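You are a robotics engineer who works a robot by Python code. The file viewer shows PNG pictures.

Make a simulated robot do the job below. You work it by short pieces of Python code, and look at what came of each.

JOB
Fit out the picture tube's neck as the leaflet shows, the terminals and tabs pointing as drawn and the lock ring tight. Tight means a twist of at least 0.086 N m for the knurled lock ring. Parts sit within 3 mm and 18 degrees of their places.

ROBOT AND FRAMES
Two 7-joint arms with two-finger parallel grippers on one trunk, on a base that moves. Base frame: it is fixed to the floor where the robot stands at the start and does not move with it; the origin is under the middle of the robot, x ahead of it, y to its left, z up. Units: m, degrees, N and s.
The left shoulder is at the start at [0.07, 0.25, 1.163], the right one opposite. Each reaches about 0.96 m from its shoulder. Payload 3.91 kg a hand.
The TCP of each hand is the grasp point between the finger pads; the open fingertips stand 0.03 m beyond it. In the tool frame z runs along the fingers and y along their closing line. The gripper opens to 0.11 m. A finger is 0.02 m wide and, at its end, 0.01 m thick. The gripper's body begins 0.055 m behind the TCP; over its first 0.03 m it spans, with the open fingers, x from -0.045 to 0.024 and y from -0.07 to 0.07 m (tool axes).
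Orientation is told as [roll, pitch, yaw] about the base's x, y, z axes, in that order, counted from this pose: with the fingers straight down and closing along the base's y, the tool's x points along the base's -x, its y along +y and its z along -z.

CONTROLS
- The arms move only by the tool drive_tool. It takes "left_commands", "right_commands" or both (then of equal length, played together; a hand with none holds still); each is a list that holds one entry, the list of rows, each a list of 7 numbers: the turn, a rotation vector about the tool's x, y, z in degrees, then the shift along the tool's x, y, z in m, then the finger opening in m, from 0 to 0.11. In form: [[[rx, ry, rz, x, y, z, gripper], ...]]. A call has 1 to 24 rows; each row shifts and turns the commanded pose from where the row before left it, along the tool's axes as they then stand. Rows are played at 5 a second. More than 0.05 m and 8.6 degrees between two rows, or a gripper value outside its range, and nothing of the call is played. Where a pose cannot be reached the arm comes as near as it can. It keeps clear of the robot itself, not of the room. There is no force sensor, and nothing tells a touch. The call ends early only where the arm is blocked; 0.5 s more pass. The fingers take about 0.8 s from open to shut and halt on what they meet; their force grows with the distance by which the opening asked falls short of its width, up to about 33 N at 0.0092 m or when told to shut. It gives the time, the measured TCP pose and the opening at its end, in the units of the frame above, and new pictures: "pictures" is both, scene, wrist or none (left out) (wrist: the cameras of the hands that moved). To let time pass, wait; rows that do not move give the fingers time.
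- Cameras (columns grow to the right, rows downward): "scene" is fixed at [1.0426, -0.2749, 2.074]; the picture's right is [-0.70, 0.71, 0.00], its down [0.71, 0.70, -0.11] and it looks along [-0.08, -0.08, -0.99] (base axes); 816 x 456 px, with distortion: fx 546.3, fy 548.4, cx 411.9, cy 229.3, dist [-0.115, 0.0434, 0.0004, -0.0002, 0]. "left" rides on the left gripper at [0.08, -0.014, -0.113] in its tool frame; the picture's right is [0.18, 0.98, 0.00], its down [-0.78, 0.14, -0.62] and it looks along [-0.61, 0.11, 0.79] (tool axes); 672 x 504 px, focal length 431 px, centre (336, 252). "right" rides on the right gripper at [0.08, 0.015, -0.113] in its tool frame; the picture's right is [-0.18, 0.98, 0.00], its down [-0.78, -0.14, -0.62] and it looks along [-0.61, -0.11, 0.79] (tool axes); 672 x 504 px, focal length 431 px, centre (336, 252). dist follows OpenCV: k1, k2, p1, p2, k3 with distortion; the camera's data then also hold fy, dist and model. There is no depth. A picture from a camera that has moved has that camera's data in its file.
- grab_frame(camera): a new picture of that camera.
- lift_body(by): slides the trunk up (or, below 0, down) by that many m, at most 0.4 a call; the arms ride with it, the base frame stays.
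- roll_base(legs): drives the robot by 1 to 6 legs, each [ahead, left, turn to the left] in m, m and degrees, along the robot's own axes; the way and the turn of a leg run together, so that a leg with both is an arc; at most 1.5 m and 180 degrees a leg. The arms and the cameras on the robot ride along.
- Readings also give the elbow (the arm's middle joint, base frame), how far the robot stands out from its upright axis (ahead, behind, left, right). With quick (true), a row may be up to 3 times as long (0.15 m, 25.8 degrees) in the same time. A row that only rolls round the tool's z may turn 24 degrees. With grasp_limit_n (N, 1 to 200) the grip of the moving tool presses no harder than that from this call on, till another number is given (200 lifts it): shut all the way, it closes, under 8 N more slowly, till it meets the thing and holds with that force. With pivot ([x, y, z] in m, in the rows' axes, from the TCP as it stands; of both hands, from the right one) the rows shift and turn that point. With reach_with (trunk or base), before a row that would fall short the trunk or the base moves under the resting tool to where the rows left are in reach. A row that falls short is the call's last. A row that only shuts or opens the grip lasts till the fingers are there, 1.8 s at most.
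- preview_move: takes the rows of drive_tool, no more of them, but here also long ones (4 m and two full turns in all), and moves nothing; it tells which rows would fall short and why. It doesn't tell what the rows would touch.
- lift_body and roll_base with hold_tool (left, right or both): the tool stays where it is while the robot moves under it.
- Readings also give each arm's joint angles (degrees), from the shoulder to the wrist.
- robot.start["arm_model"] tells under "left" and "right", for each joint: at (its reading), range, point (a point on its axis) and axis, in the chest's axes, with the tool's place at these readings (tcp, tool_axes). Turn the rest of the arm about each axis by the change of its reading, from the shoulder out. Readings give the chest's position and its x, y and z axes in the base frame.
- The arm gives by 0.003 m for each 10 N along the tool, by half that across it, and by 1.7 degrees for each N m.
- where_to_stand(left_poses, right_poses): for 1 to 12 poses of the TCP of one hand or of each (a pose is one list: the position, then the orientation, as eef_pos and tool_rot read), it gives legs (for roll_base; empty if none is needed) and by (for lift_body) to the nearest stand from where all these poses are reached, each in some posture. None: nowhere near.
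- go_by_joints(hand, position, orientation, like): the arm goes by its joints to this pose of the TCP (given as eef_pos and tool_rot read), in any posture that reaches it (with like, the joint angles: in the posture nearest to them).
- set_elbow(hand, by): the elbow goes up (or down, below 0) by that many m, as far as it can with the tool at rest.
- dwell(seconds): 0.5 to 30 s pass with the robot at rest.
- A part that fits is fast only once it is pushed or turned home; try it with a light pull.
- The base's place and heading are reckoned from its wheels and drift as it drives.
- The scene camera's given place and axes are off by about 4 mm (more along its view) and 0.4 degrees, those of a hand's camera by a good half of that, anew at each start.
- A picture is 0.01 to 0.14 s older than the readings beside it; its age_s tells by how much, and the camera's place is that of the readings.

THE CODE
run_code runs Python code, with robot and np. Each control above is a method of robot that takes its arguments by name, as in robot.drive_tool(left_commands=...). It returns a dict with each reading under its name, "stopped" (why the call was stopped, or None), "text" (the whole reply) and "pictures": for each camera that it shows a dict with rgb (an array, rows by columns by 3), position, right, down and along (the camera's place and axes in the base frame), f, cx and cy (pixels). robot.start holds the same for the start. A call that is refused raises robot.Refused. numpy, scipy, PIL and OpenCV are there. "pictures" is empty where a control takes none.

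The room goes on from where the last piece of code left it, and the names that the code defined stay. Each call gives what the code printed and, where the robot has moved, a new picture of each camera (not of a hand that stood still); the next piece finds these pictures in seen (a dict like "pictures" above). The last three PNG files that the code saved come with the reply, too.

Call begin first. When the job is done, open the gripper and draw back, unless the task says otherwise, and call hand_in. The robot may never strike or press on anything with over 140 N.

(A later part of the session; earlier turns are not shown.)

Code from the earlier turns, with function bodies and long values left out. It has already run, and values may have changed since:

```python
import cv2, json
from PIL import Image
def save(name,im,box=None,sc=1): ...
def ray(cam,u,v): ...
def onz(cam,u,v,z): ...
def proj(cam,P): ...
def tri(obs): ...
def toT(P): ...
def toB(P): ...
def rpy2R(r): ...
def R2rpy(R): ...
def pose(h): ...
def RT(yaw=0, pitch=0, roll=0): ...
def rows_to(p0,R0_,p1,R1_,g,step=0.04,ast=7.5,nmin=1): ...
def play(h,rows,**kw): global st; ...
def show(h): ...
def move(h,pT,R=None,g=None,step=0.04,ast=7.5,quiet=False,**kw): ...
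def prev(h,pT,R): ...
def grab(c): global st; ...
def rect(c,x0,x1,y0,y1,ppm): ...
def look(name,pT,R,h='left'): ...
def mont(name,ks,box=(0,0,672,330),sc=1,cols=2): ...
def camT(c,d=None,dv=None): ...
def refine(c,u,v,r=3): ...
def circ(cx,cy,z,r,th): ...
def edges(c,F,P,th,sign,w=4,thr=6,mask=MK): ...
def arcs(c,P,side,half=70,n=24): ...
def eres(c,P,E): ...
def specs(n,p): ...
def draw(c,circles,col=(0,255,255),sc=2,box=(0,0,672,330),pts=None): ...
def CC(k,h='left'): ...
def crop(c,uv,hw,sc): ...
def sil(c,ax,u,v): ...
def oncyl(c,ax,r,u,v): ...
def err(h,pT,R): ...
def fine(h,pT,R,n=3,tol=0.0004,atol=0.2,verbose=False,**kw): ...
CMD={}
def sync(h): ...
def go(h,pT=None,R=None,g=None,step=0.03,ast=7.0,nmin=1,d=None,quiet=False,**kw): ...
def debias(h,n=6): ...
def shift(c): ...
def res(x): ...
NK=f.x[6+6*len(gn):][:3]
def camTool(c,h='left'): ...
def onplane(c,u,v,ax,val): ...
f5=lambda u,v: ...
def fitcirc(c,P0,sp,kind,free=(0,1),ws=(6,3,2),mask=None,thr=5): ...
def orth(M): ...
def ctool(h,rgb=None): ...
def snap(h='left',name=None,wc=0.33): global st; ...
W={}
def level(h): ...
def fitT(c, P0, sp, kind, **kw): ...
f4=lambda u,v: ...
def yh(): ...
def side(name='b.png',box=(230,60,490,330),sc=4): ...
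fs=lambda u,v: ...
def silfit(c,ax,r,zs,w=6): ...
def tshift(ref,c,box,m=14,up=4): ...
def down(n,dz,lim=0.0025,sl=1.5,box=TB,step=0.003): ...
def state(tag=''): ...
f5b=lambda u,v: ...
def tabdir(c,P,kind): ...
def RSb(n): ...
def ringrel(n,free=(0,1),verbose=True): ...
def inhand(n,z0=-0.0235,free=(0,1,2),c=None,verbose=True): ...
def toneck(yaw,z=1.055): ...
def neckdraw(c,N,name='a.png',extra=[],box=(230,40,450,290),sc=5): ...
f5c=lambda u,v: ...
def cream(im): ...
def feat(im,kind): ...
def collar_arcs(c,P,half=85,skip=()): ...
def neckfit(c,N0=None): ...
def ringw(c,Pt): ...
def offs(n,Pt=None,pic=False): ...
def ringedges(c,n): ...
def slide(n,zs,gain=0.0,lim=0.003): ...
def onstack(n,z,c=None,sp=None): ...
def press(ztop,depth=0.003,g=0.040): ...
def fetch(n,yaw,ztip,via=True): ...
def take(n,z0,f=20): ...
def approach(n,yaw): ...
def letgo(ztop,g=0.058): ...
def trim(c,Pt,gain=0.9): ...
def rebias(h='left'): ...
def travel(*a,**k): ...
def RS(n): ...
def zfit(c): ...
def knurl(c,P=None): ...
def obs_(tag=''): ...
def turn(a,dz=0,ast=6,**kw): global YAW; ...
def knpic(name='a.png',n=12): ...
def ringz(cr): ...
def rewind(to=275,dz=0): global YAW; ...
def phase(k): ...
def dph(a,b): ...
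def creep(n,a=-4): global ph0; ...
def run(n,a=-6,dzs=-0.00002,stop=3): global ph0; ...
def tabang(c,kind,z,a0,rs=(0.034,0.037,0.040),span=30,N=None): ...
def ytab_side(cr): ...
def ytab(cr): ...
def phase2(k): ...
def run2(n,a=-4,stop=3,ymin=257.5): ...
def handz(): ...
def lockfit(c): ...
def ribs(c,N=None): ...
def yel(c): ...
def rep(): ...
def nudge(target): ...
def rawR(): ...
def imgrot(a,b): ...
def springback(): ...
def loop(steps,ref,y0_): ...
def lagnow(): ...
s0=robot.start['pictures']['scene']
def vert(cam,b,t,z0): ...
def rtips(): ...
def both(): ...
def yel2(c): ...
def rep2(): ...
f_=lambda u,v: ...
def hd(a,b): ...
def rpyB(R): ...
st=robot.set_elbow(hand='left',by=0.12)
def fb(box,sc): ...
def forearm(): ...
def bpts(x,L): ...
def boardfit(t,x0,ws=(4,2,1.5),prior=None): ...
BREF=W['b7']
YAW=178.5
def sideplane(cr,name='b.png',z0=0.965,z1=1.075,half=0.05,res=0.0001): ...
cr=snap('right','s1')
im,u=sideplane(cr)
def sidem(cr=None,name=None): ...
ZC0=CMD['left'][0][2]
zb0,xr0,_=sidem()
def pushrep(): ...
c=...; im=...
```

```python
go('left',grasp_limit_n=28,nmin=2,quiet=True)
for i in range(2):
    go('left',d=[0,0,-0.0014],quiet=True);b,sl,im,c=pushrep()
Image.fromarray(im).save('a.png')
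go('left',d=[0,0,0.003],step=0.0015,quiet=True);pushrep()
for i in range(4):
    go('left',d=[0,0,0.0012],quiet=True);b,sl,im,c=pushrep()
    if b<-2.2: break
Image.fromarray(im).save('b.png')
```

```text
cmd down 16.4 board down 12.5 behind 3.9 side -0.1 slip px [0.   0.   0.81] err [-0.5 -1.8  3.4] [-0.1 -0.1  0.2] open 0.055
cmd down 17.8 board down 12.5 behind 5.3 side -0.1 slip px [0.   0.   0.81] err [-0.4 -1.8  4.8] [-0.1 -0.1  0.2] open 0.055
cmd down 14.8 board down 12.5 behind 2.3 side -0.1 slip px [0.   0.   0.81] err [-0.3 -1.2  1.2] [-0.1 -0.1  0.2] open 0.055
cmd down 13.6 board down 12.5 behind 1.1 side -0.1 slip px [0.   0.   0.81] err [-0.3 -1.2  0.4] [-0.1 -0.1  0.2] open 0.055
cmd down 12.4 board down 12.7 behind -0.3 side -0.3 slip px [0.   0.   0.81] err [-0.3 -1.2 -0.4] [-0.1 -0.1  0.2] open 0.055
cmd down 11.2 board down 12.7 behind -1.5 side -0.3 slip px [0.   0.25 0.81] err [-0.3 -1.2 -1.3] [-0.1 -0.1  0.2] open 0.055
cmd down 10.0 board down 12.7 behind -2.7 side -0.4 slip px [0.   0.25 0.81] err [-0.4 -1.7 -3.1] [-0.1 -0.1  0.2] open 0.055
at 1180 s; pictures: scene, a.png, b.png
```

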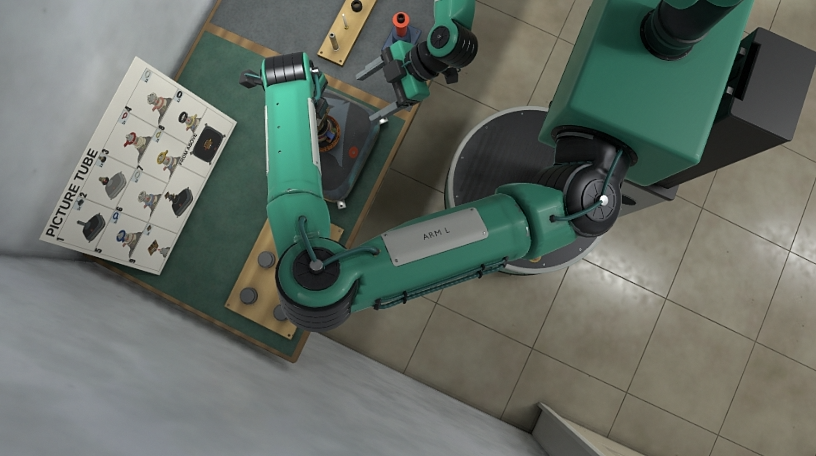

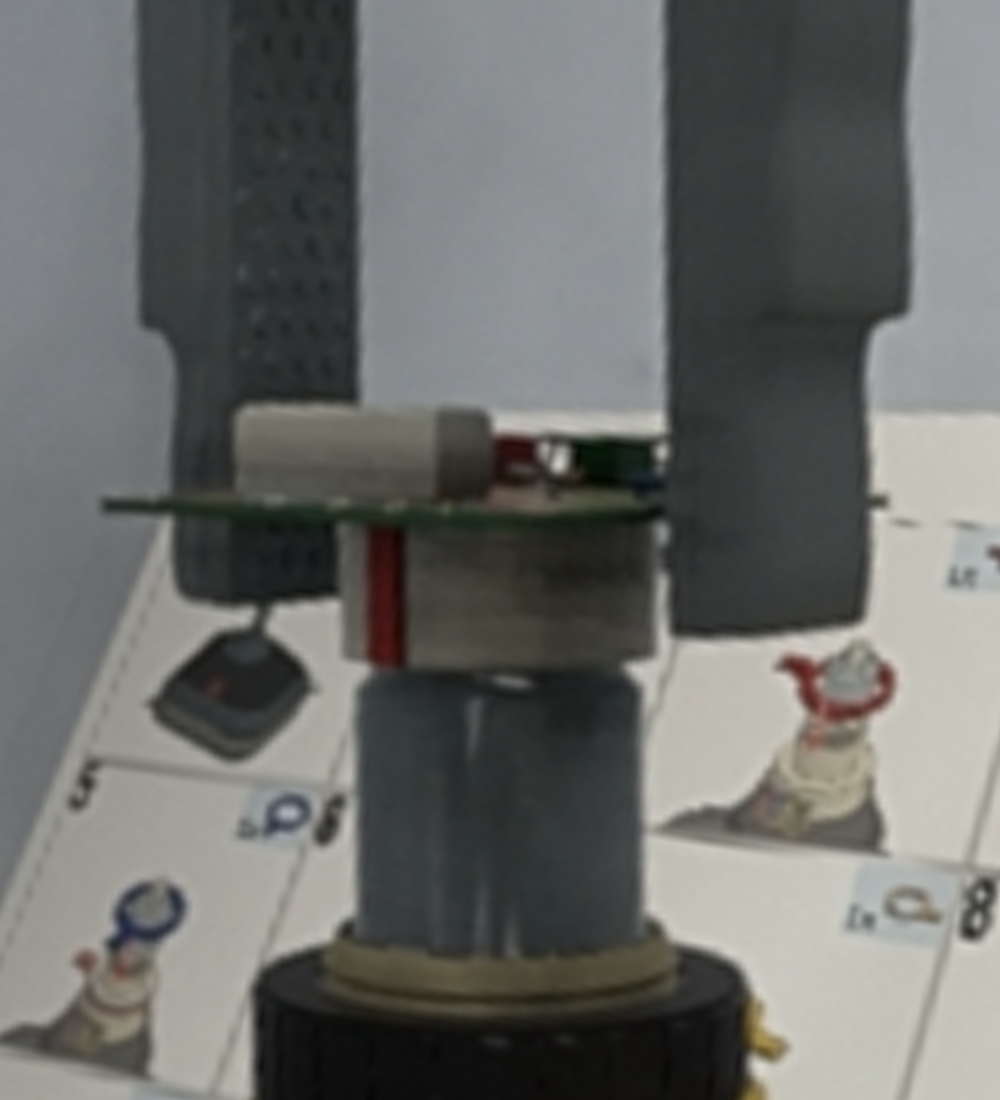

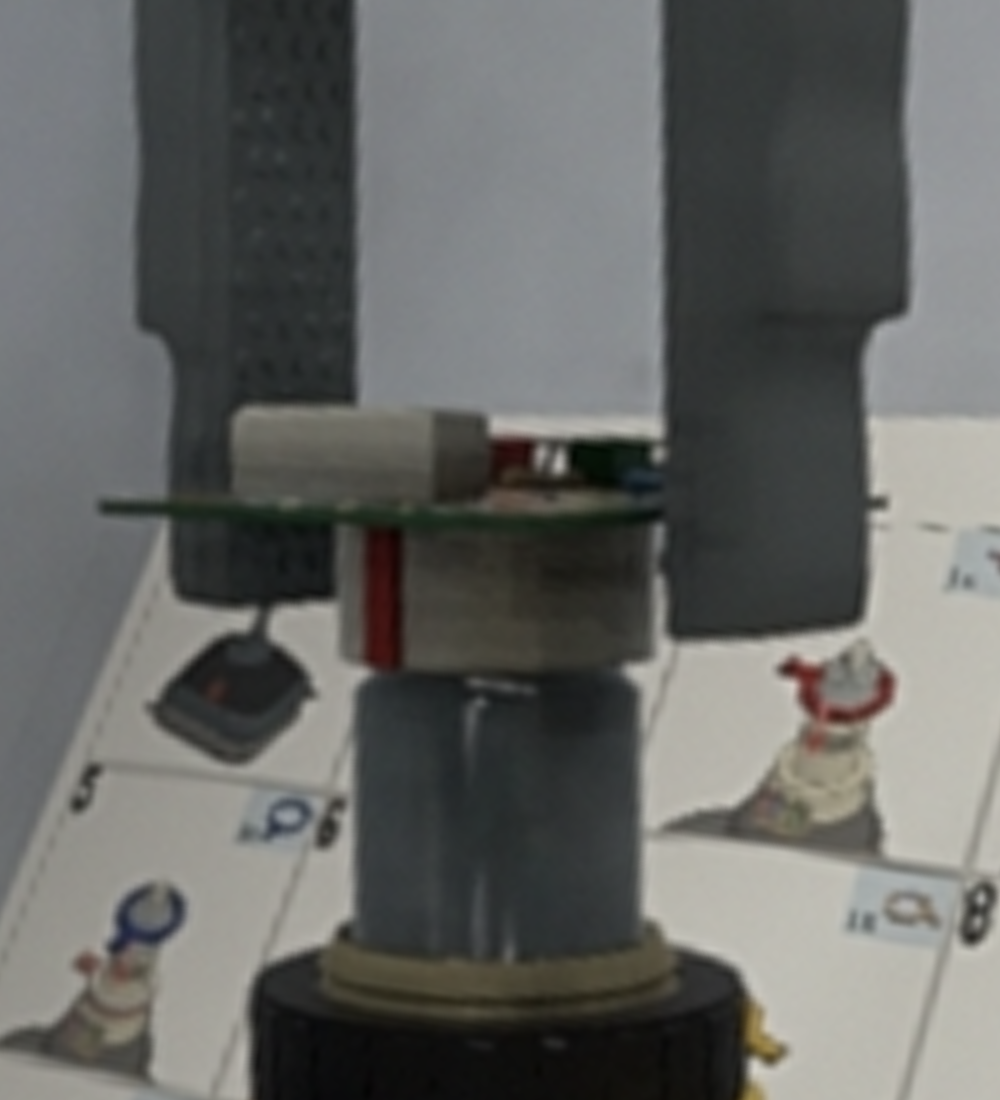

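```python
go('left',d=[0,-0.0006,-0.0035],step=0.0015,quiet=True);pushrep()
go('left',g=0.064,quiet=True);go('left',g=0.085,nmin=3,quiet=True)
print(sidem()[:2])
go('left',d=[0,0,0.045],step=0.006)
c=snap('left','f0');save('a.png',c['rgb'],(200,0,480,280),4)
cr=snap('right');sideplane(cr,'b.png',z0=0.92,z1=1.04,half=0.06,res=0.00011);print(sidem(cr)[:2])
```

```text
cmd down 13.5 board down 12.7 behind 0.8 side -0.1 slip px [0.   0.   0.81] err [-0.3 -0.8  0.3] [-0.  -0.1  0.2] open 0.055
(508.5, 386.9)
l cmd [0.9259 0.6515 1.0835] err mm [ 1.8 -1.5  0.3] deg [-0.  -0.5  0.2] elb [0.7  0.93 1.39] open 0.0847 q7 54.1
(507.9, 387.0)
at 1187 s; pictures: scene, left, a.png, b.png
```

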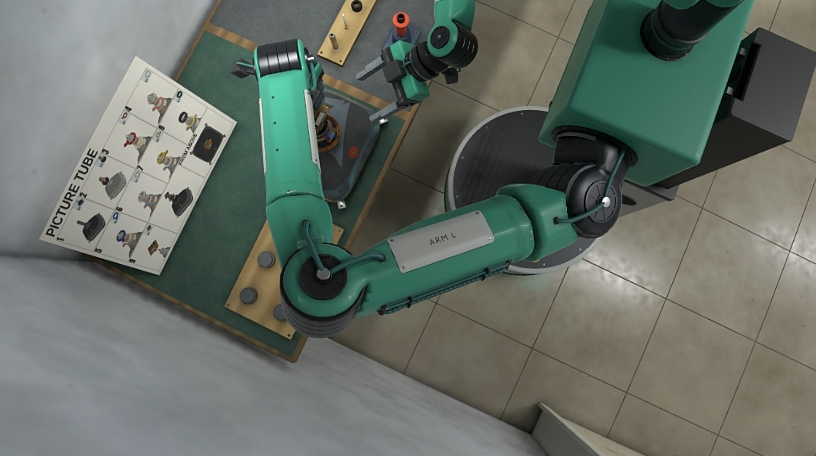

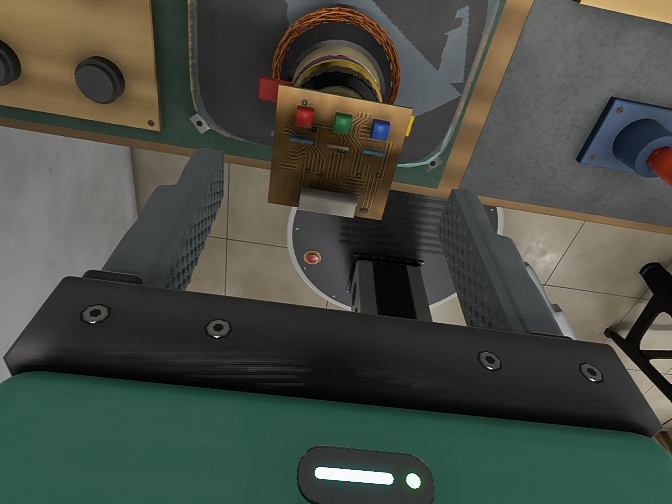

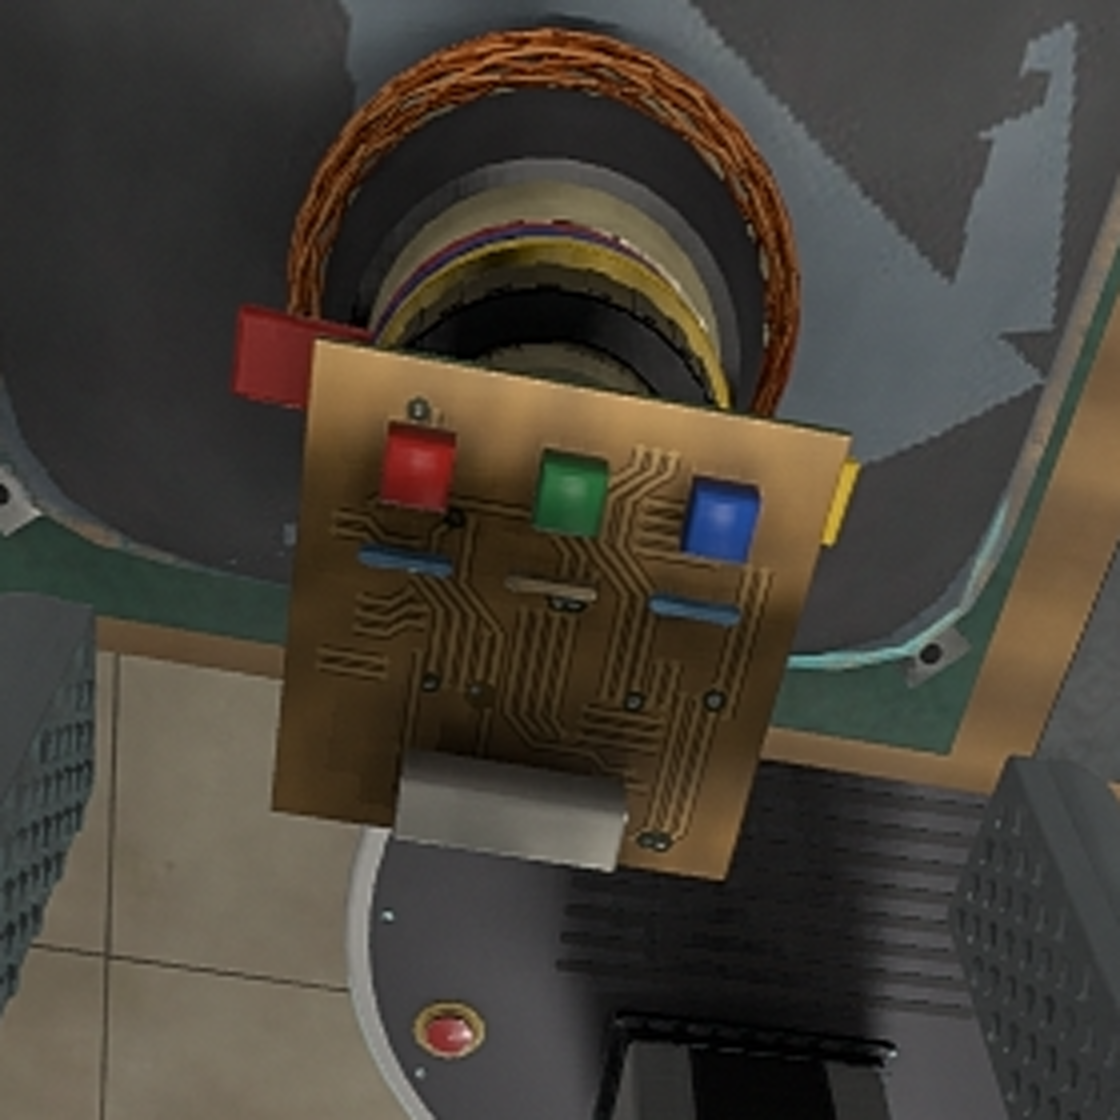

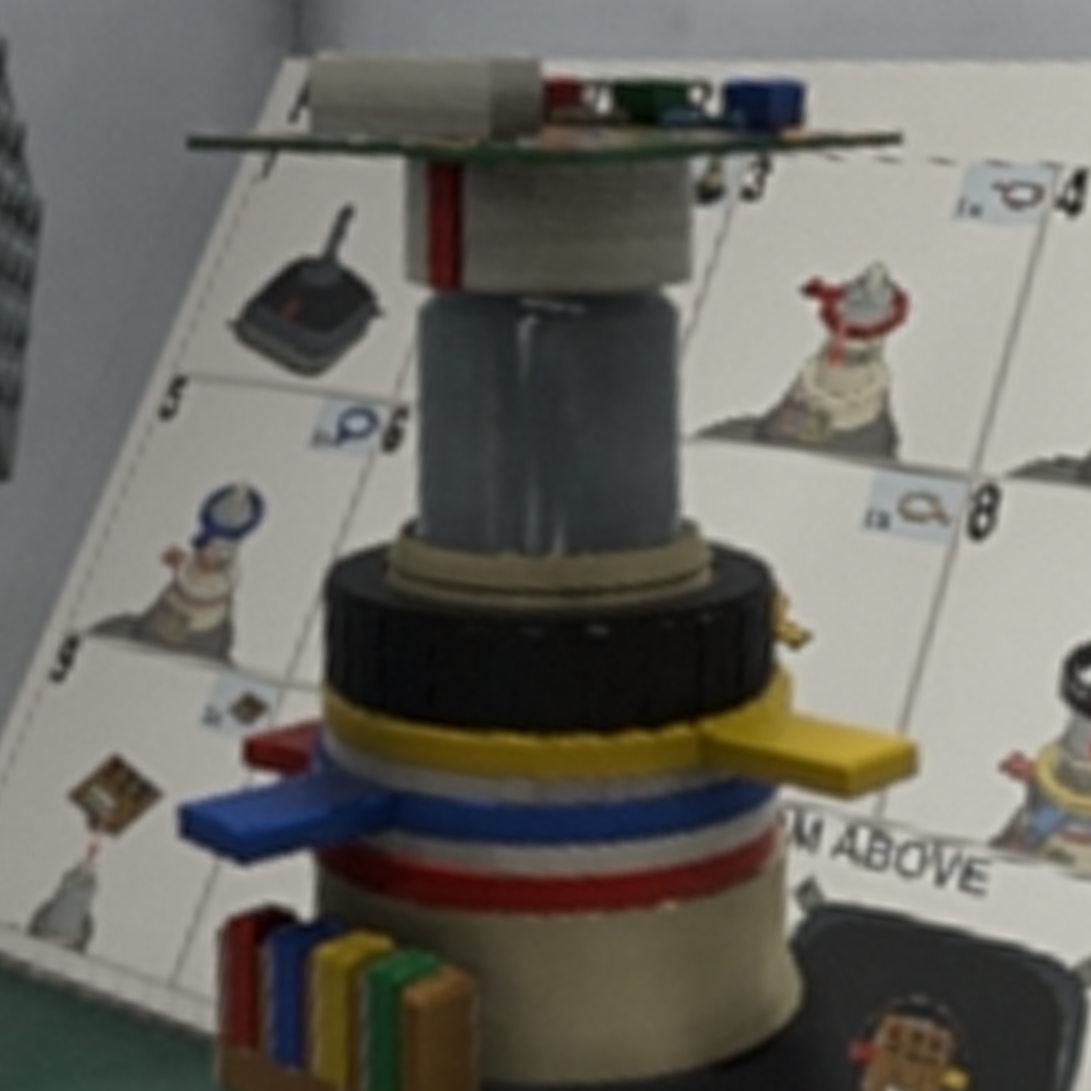

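```python
go('right',[0.80,0.46,1.10],RT(42,-48),step=0.015,ast=3,g=0.11)
go('right',[0.82,0.30,1.16],RT(42,-40),step=0.02,ast=3)
travel([0.926,0.65,1.15],step=0.015,chunk=0.2)
go('left',g=0.11,quiet=True)
turn(0-YAW,0,ast=7)
travel([0.985,0.664,1.15],RT(0,14),step=0.015,ast=4,chunk=0.2)
c=snap('left','f1');save('a.png',c['rgb'],None,2);show('left')
```

```text
r cmd [0.8  0.46 1.1 ] err mm [-1.   1.3 -0.1] deg [-0.1  0.1  0.2] elb [0.81 0.01 1.24] open 0.1099 q7 -102.8
r cmd [0.82 0.3  1.16] err mm [ 1.  -0.1 -0.7] deg [-0.1  0.   0.1] elb [ 0.69 -0.15  1.29] open 0.1099 q7 -128.8
l cmd [0.926 0.65  1.15 ] err mm [ 1.9 -1.3 -0.2] deg [ 0.1 -0.4  0.1] elb [0.69 0.93 1.41] open 0.0847 q7 52.1
l cmd [0.985 0.664 1.15 ] err mm [-0.4 -0.5 -1.2] deg [ 0.  -0.3  0.3] elb [0.74 0.9  1.35] open 0.1097 q7 -137.0
left T [0.9845 0.6634 1.1488] rpyT [ 0.  13.7  0.3] open 0.1097 elbT [0.74  0.897 1.353] q [107.0, 38.9, -105.8, 84.2, -67.2, 96.5, -137.0]
at 1203 s; pictures: scene, right, left, a.png
```

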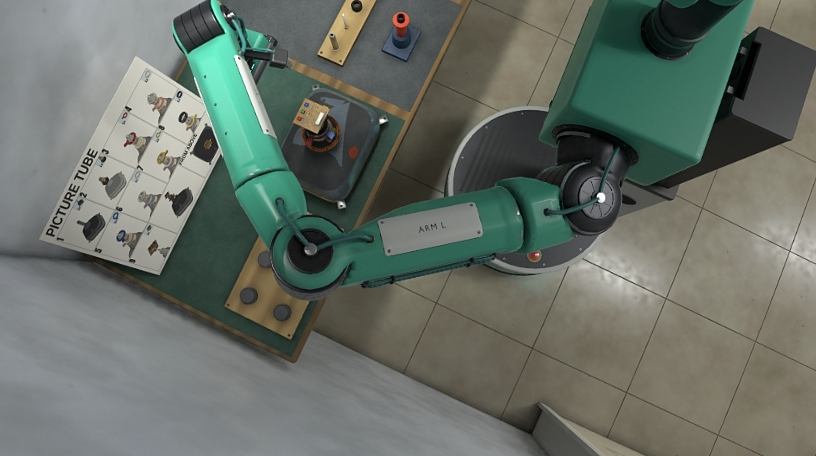

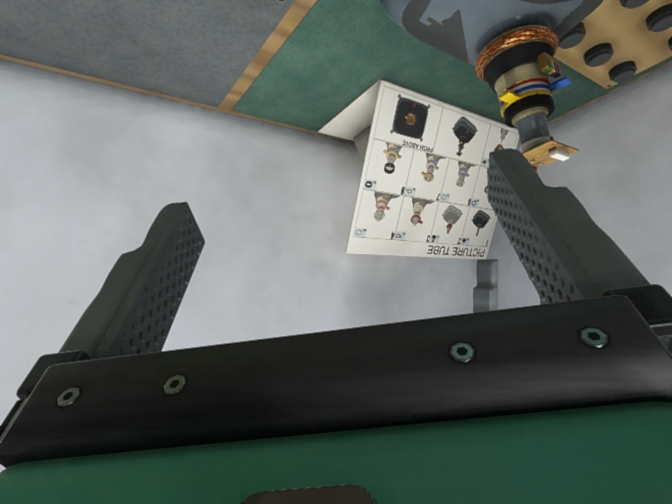

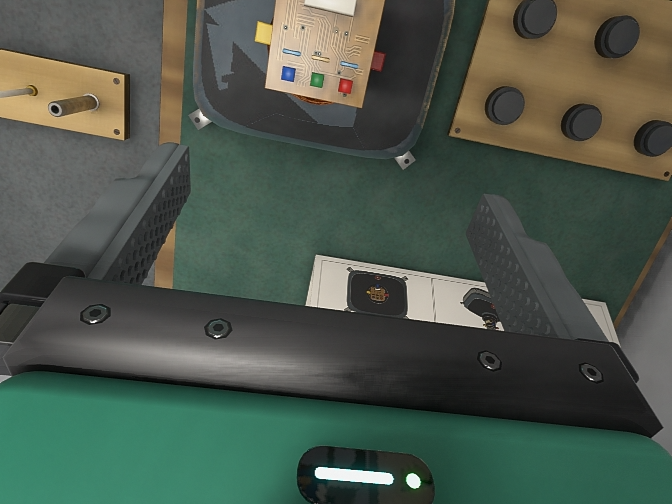

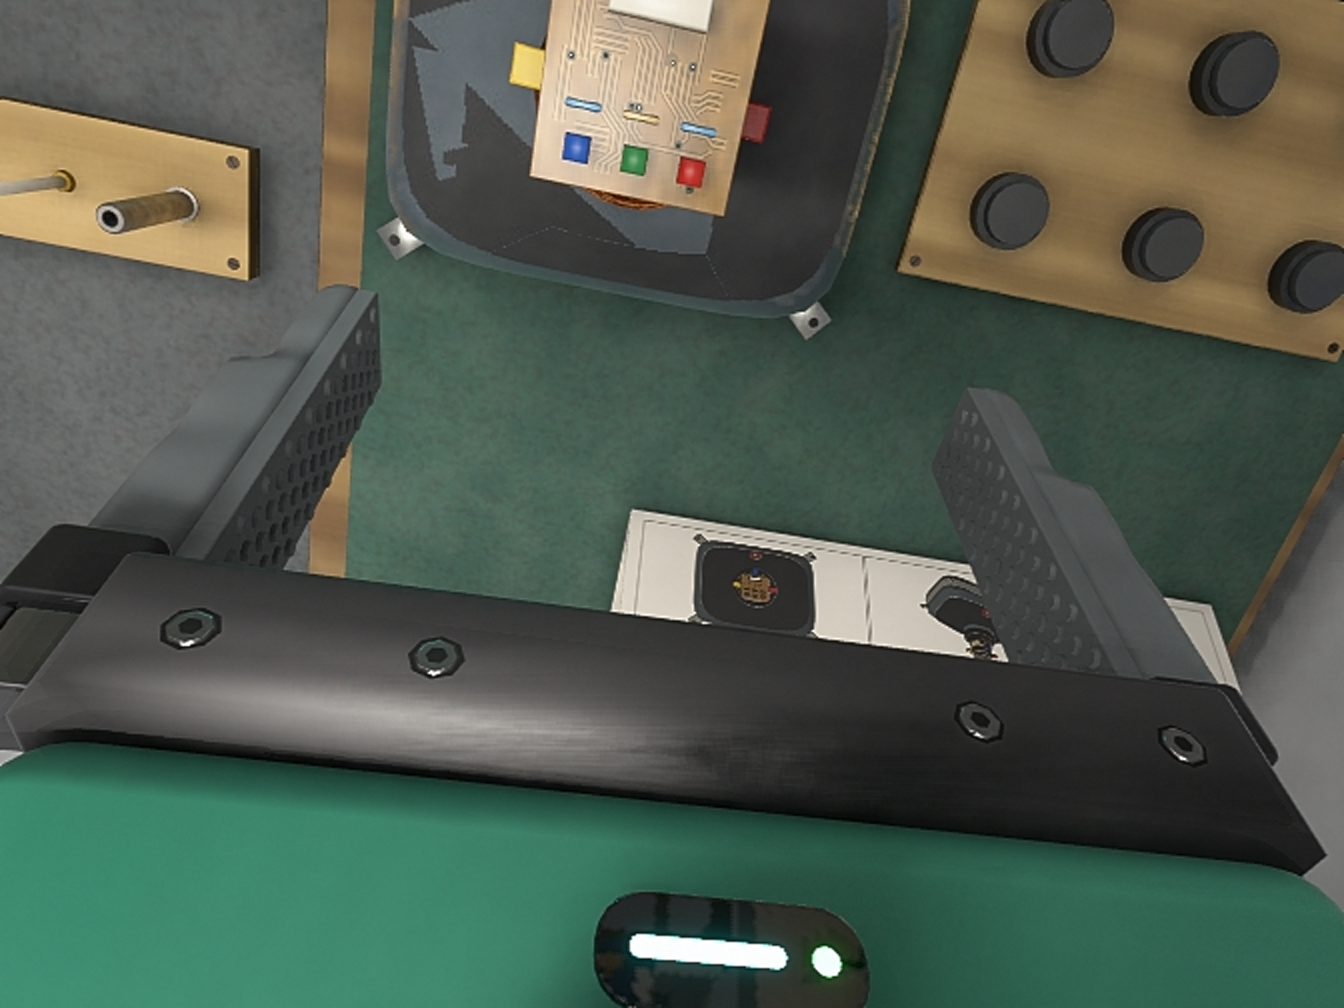

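```python
save('c.png',W['top0']['rgb'],(355,258,435,328),12)
travel([0.86,0.66,1.17],RT(0,8),step=0.015,ast=4,chunk=0.2)
c=snap('left','f2');save('a.png',np.ascontiguousarray(c['rgb'][0:320,170:520][::-1,::-1]),None,3.5);show('left')
```

```text
l cmd [0.86 0.66 1.17] err mm [-1.  -1.1 -2.6] deg [ 0.2 -0.1  0.1] elb [0.67 0.97 1.36] open 0.1097 q7 -121.3
left T [0.8589 0.6589 1.1674] rpyT [0.2 7.9 0.1] open 0.1097 elbT [0.669 0.965 1.365] q [113.8, 51.7, -105.0, 112.9, -68.6, 92.3, -121.3]
at 1206 s; pictures: scene, left, c.png, a.png
```

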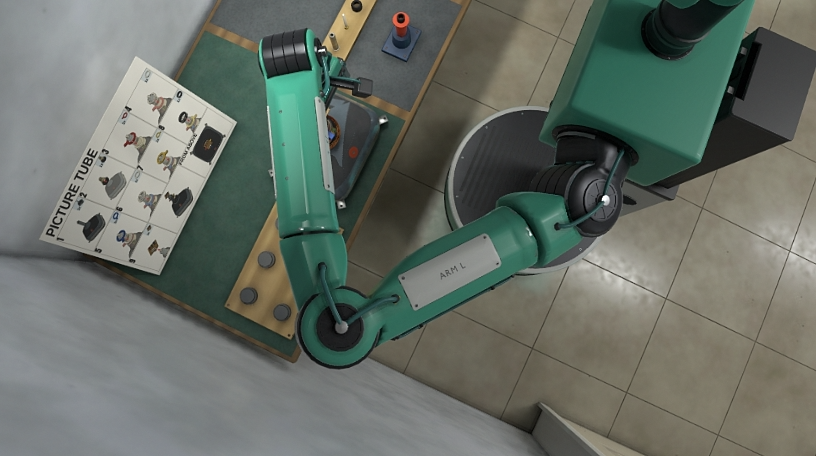

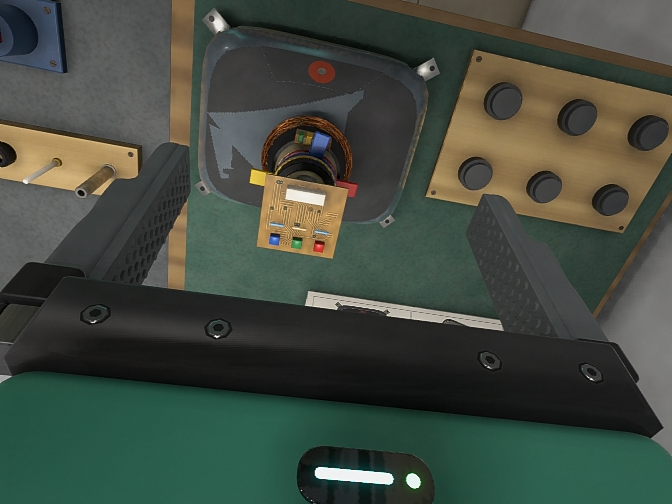

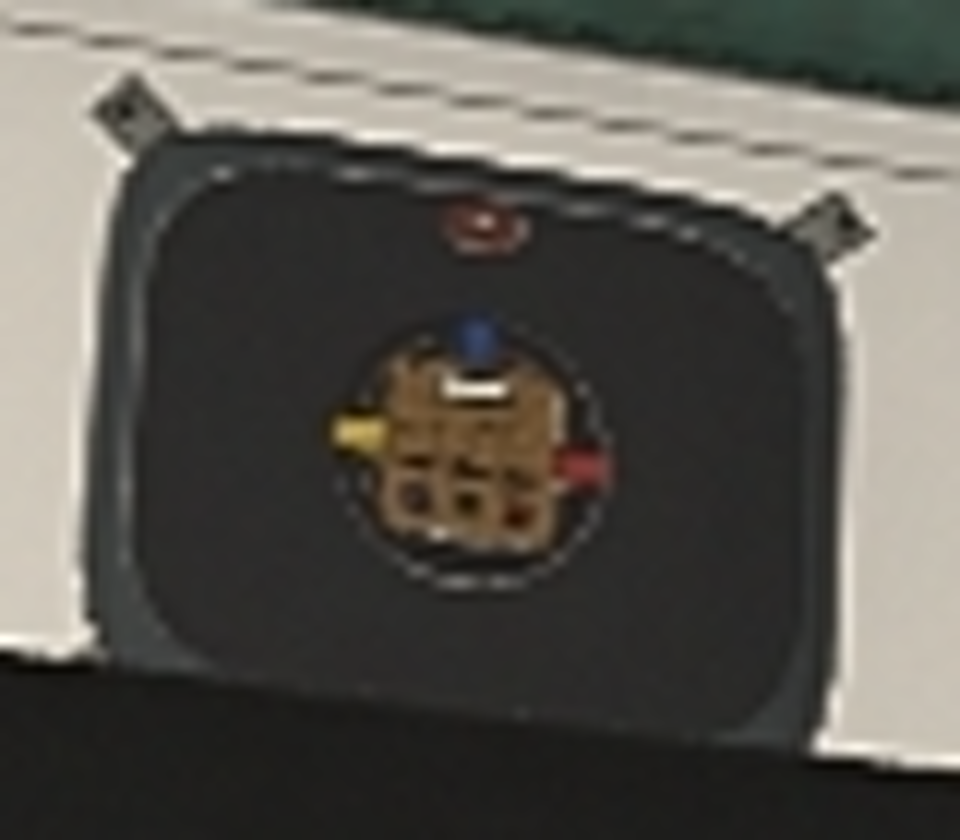

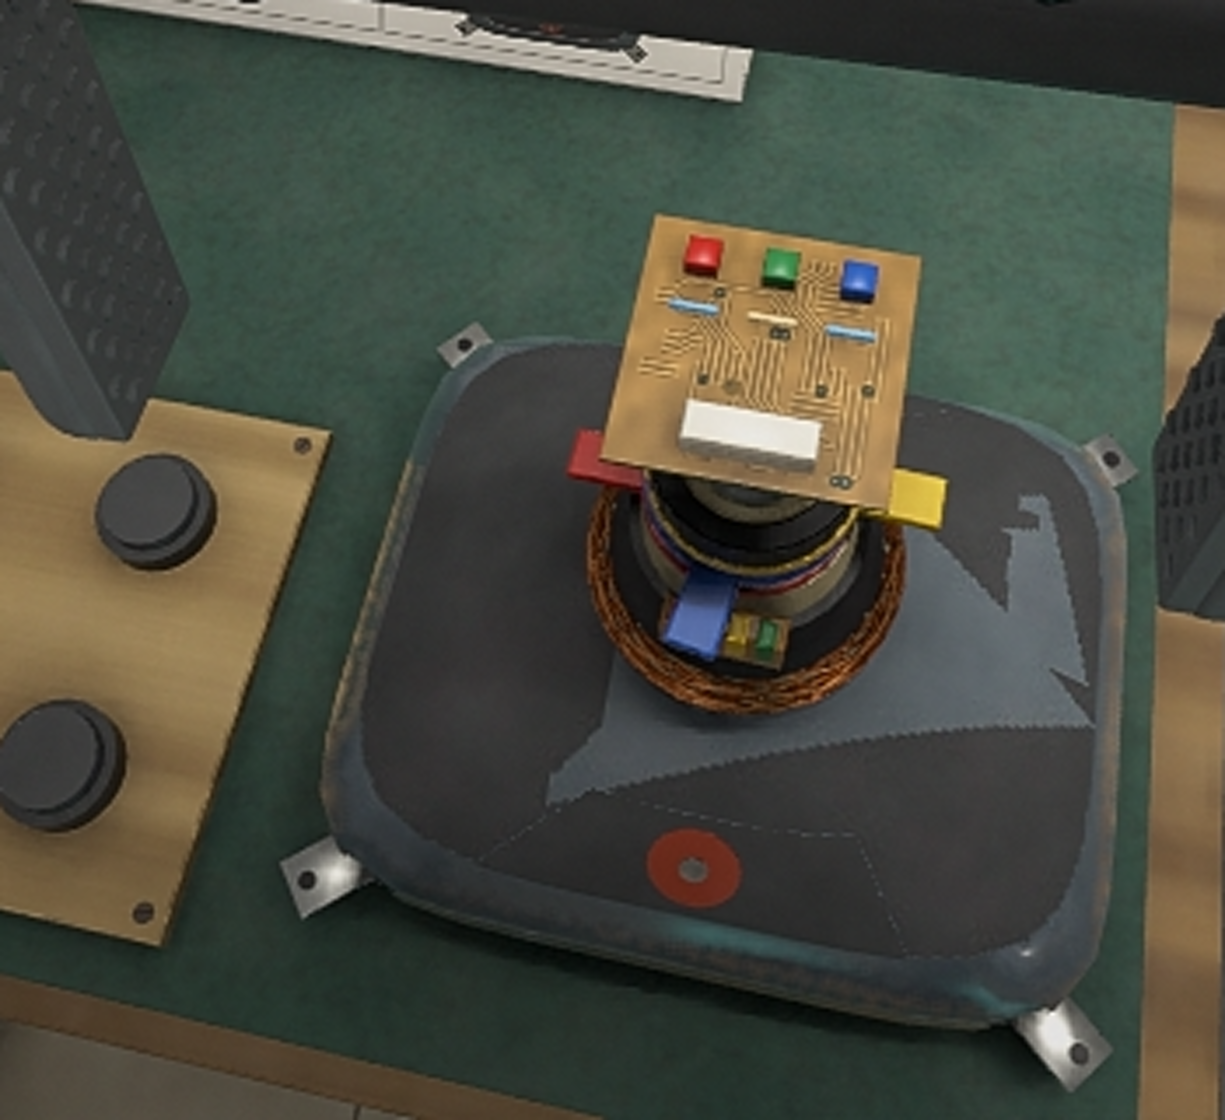

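```python
c=W['f2'];g_=lambda u,v:(519-((u+0.5)/3.5-0.5),319-((v+0.5)/3.5-0.5))
ears=[onz(c,*g_(*p),0.790) for p in[(464,344),(1111,458),(1078,1053),(307,880)]]
print('tube towards the anode',hd((ears[0]+ears[1])/2,(ears[2]+ears[3])/2),'centre',np.mean(ears,0))
Q=[onz(c,*g_(*p),1.0195) for p in[(656,215),(921,256),(888,509),(600,459)]]
print('board',hd((Q[0]+Q[1])/2,(Q[2]+Q[3])/2),np.mean(Q,0))
print('blue',tabang(c,'blue',0.9535,172,rs=(0.037,0.039,0.041),span=22,N=np.r_[np.mean(Q,0)[:2],0]))
travel([0.76,0.60,1.20],RT(0,0),step=0.015,ast=4,chunk=0.1)
st=robot.dwell(seconds=3);show('left');show('right')
s=robot.grab_frame(camera='scene')['pictures']['scene']
save('a.png',np.vstack([s0['rgb'][0:380,20:500],s['rgb'][0:380,20:500]]),None,2)
```

```text
tube towards the anode 178.4 centre [0.9266 0.6493 0.79  ]
board 178.5 [0.9262 0.6496 1.0195]
blue [(168.6, 12.4), (168.5, 12.9), (168.6, 12.7)]
l cmd [0.76 0.6  1.2 ] err mm [-0.5 -0.4 -2.6] deg [ 0.1 -0.1  0.4] elb [0.66 0.96 1.4 ] open 0.1097 q7 -101.5
left T [0.7594 0.5995 1.1974] rpyT [ 0.1 -0.1  0.4] open 0.1097 elbT [0.658 0.958 1.4  ] q [121.1, 50.4, -101.0, 131.6, -66.8, 87.2, -101.5]
right T [0.8216 0.3005 1.1607] rpyT [ -0.1 -39.9  42.2] open 0.1099 elbT [ 0.685 -0.149  1.298] q [98.3, 54.1, -89.6, 140.3, -111.8, 63.4, -128.5]
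at 1212 s; pictures: scene, left, a.png
```

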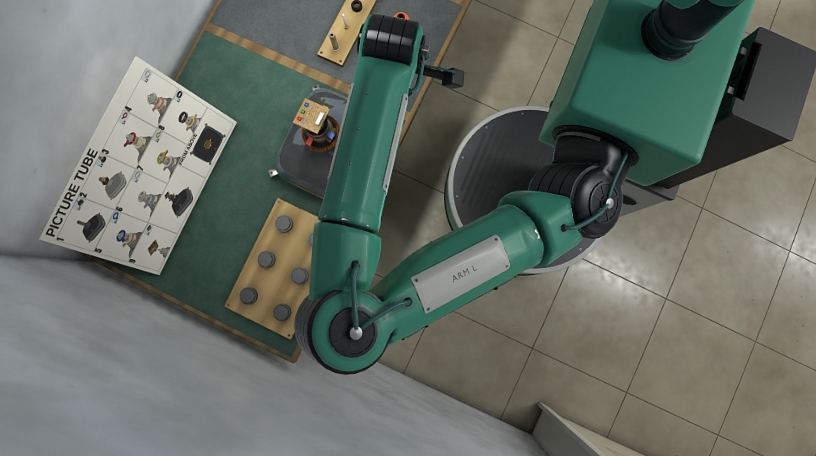

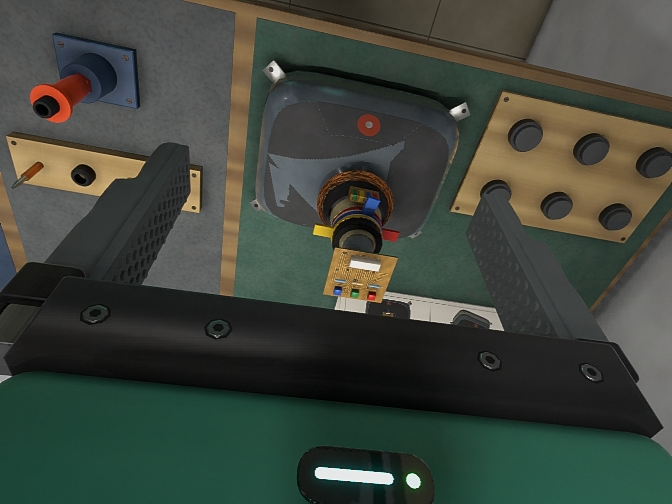

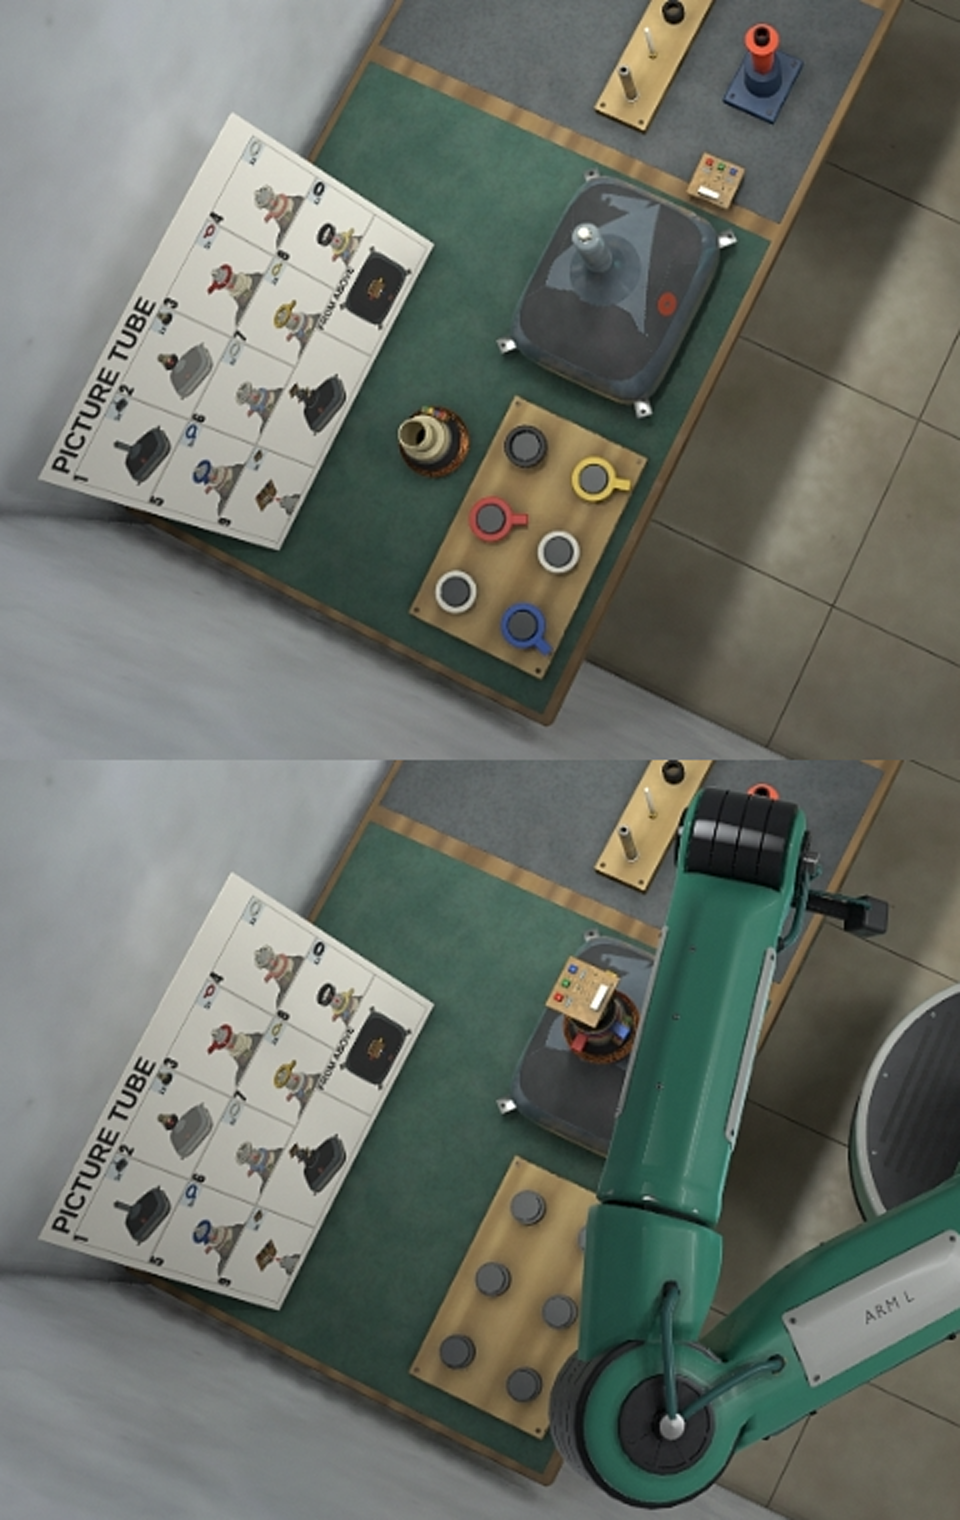

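Request:
hand_in()

```text
Handed in.
```

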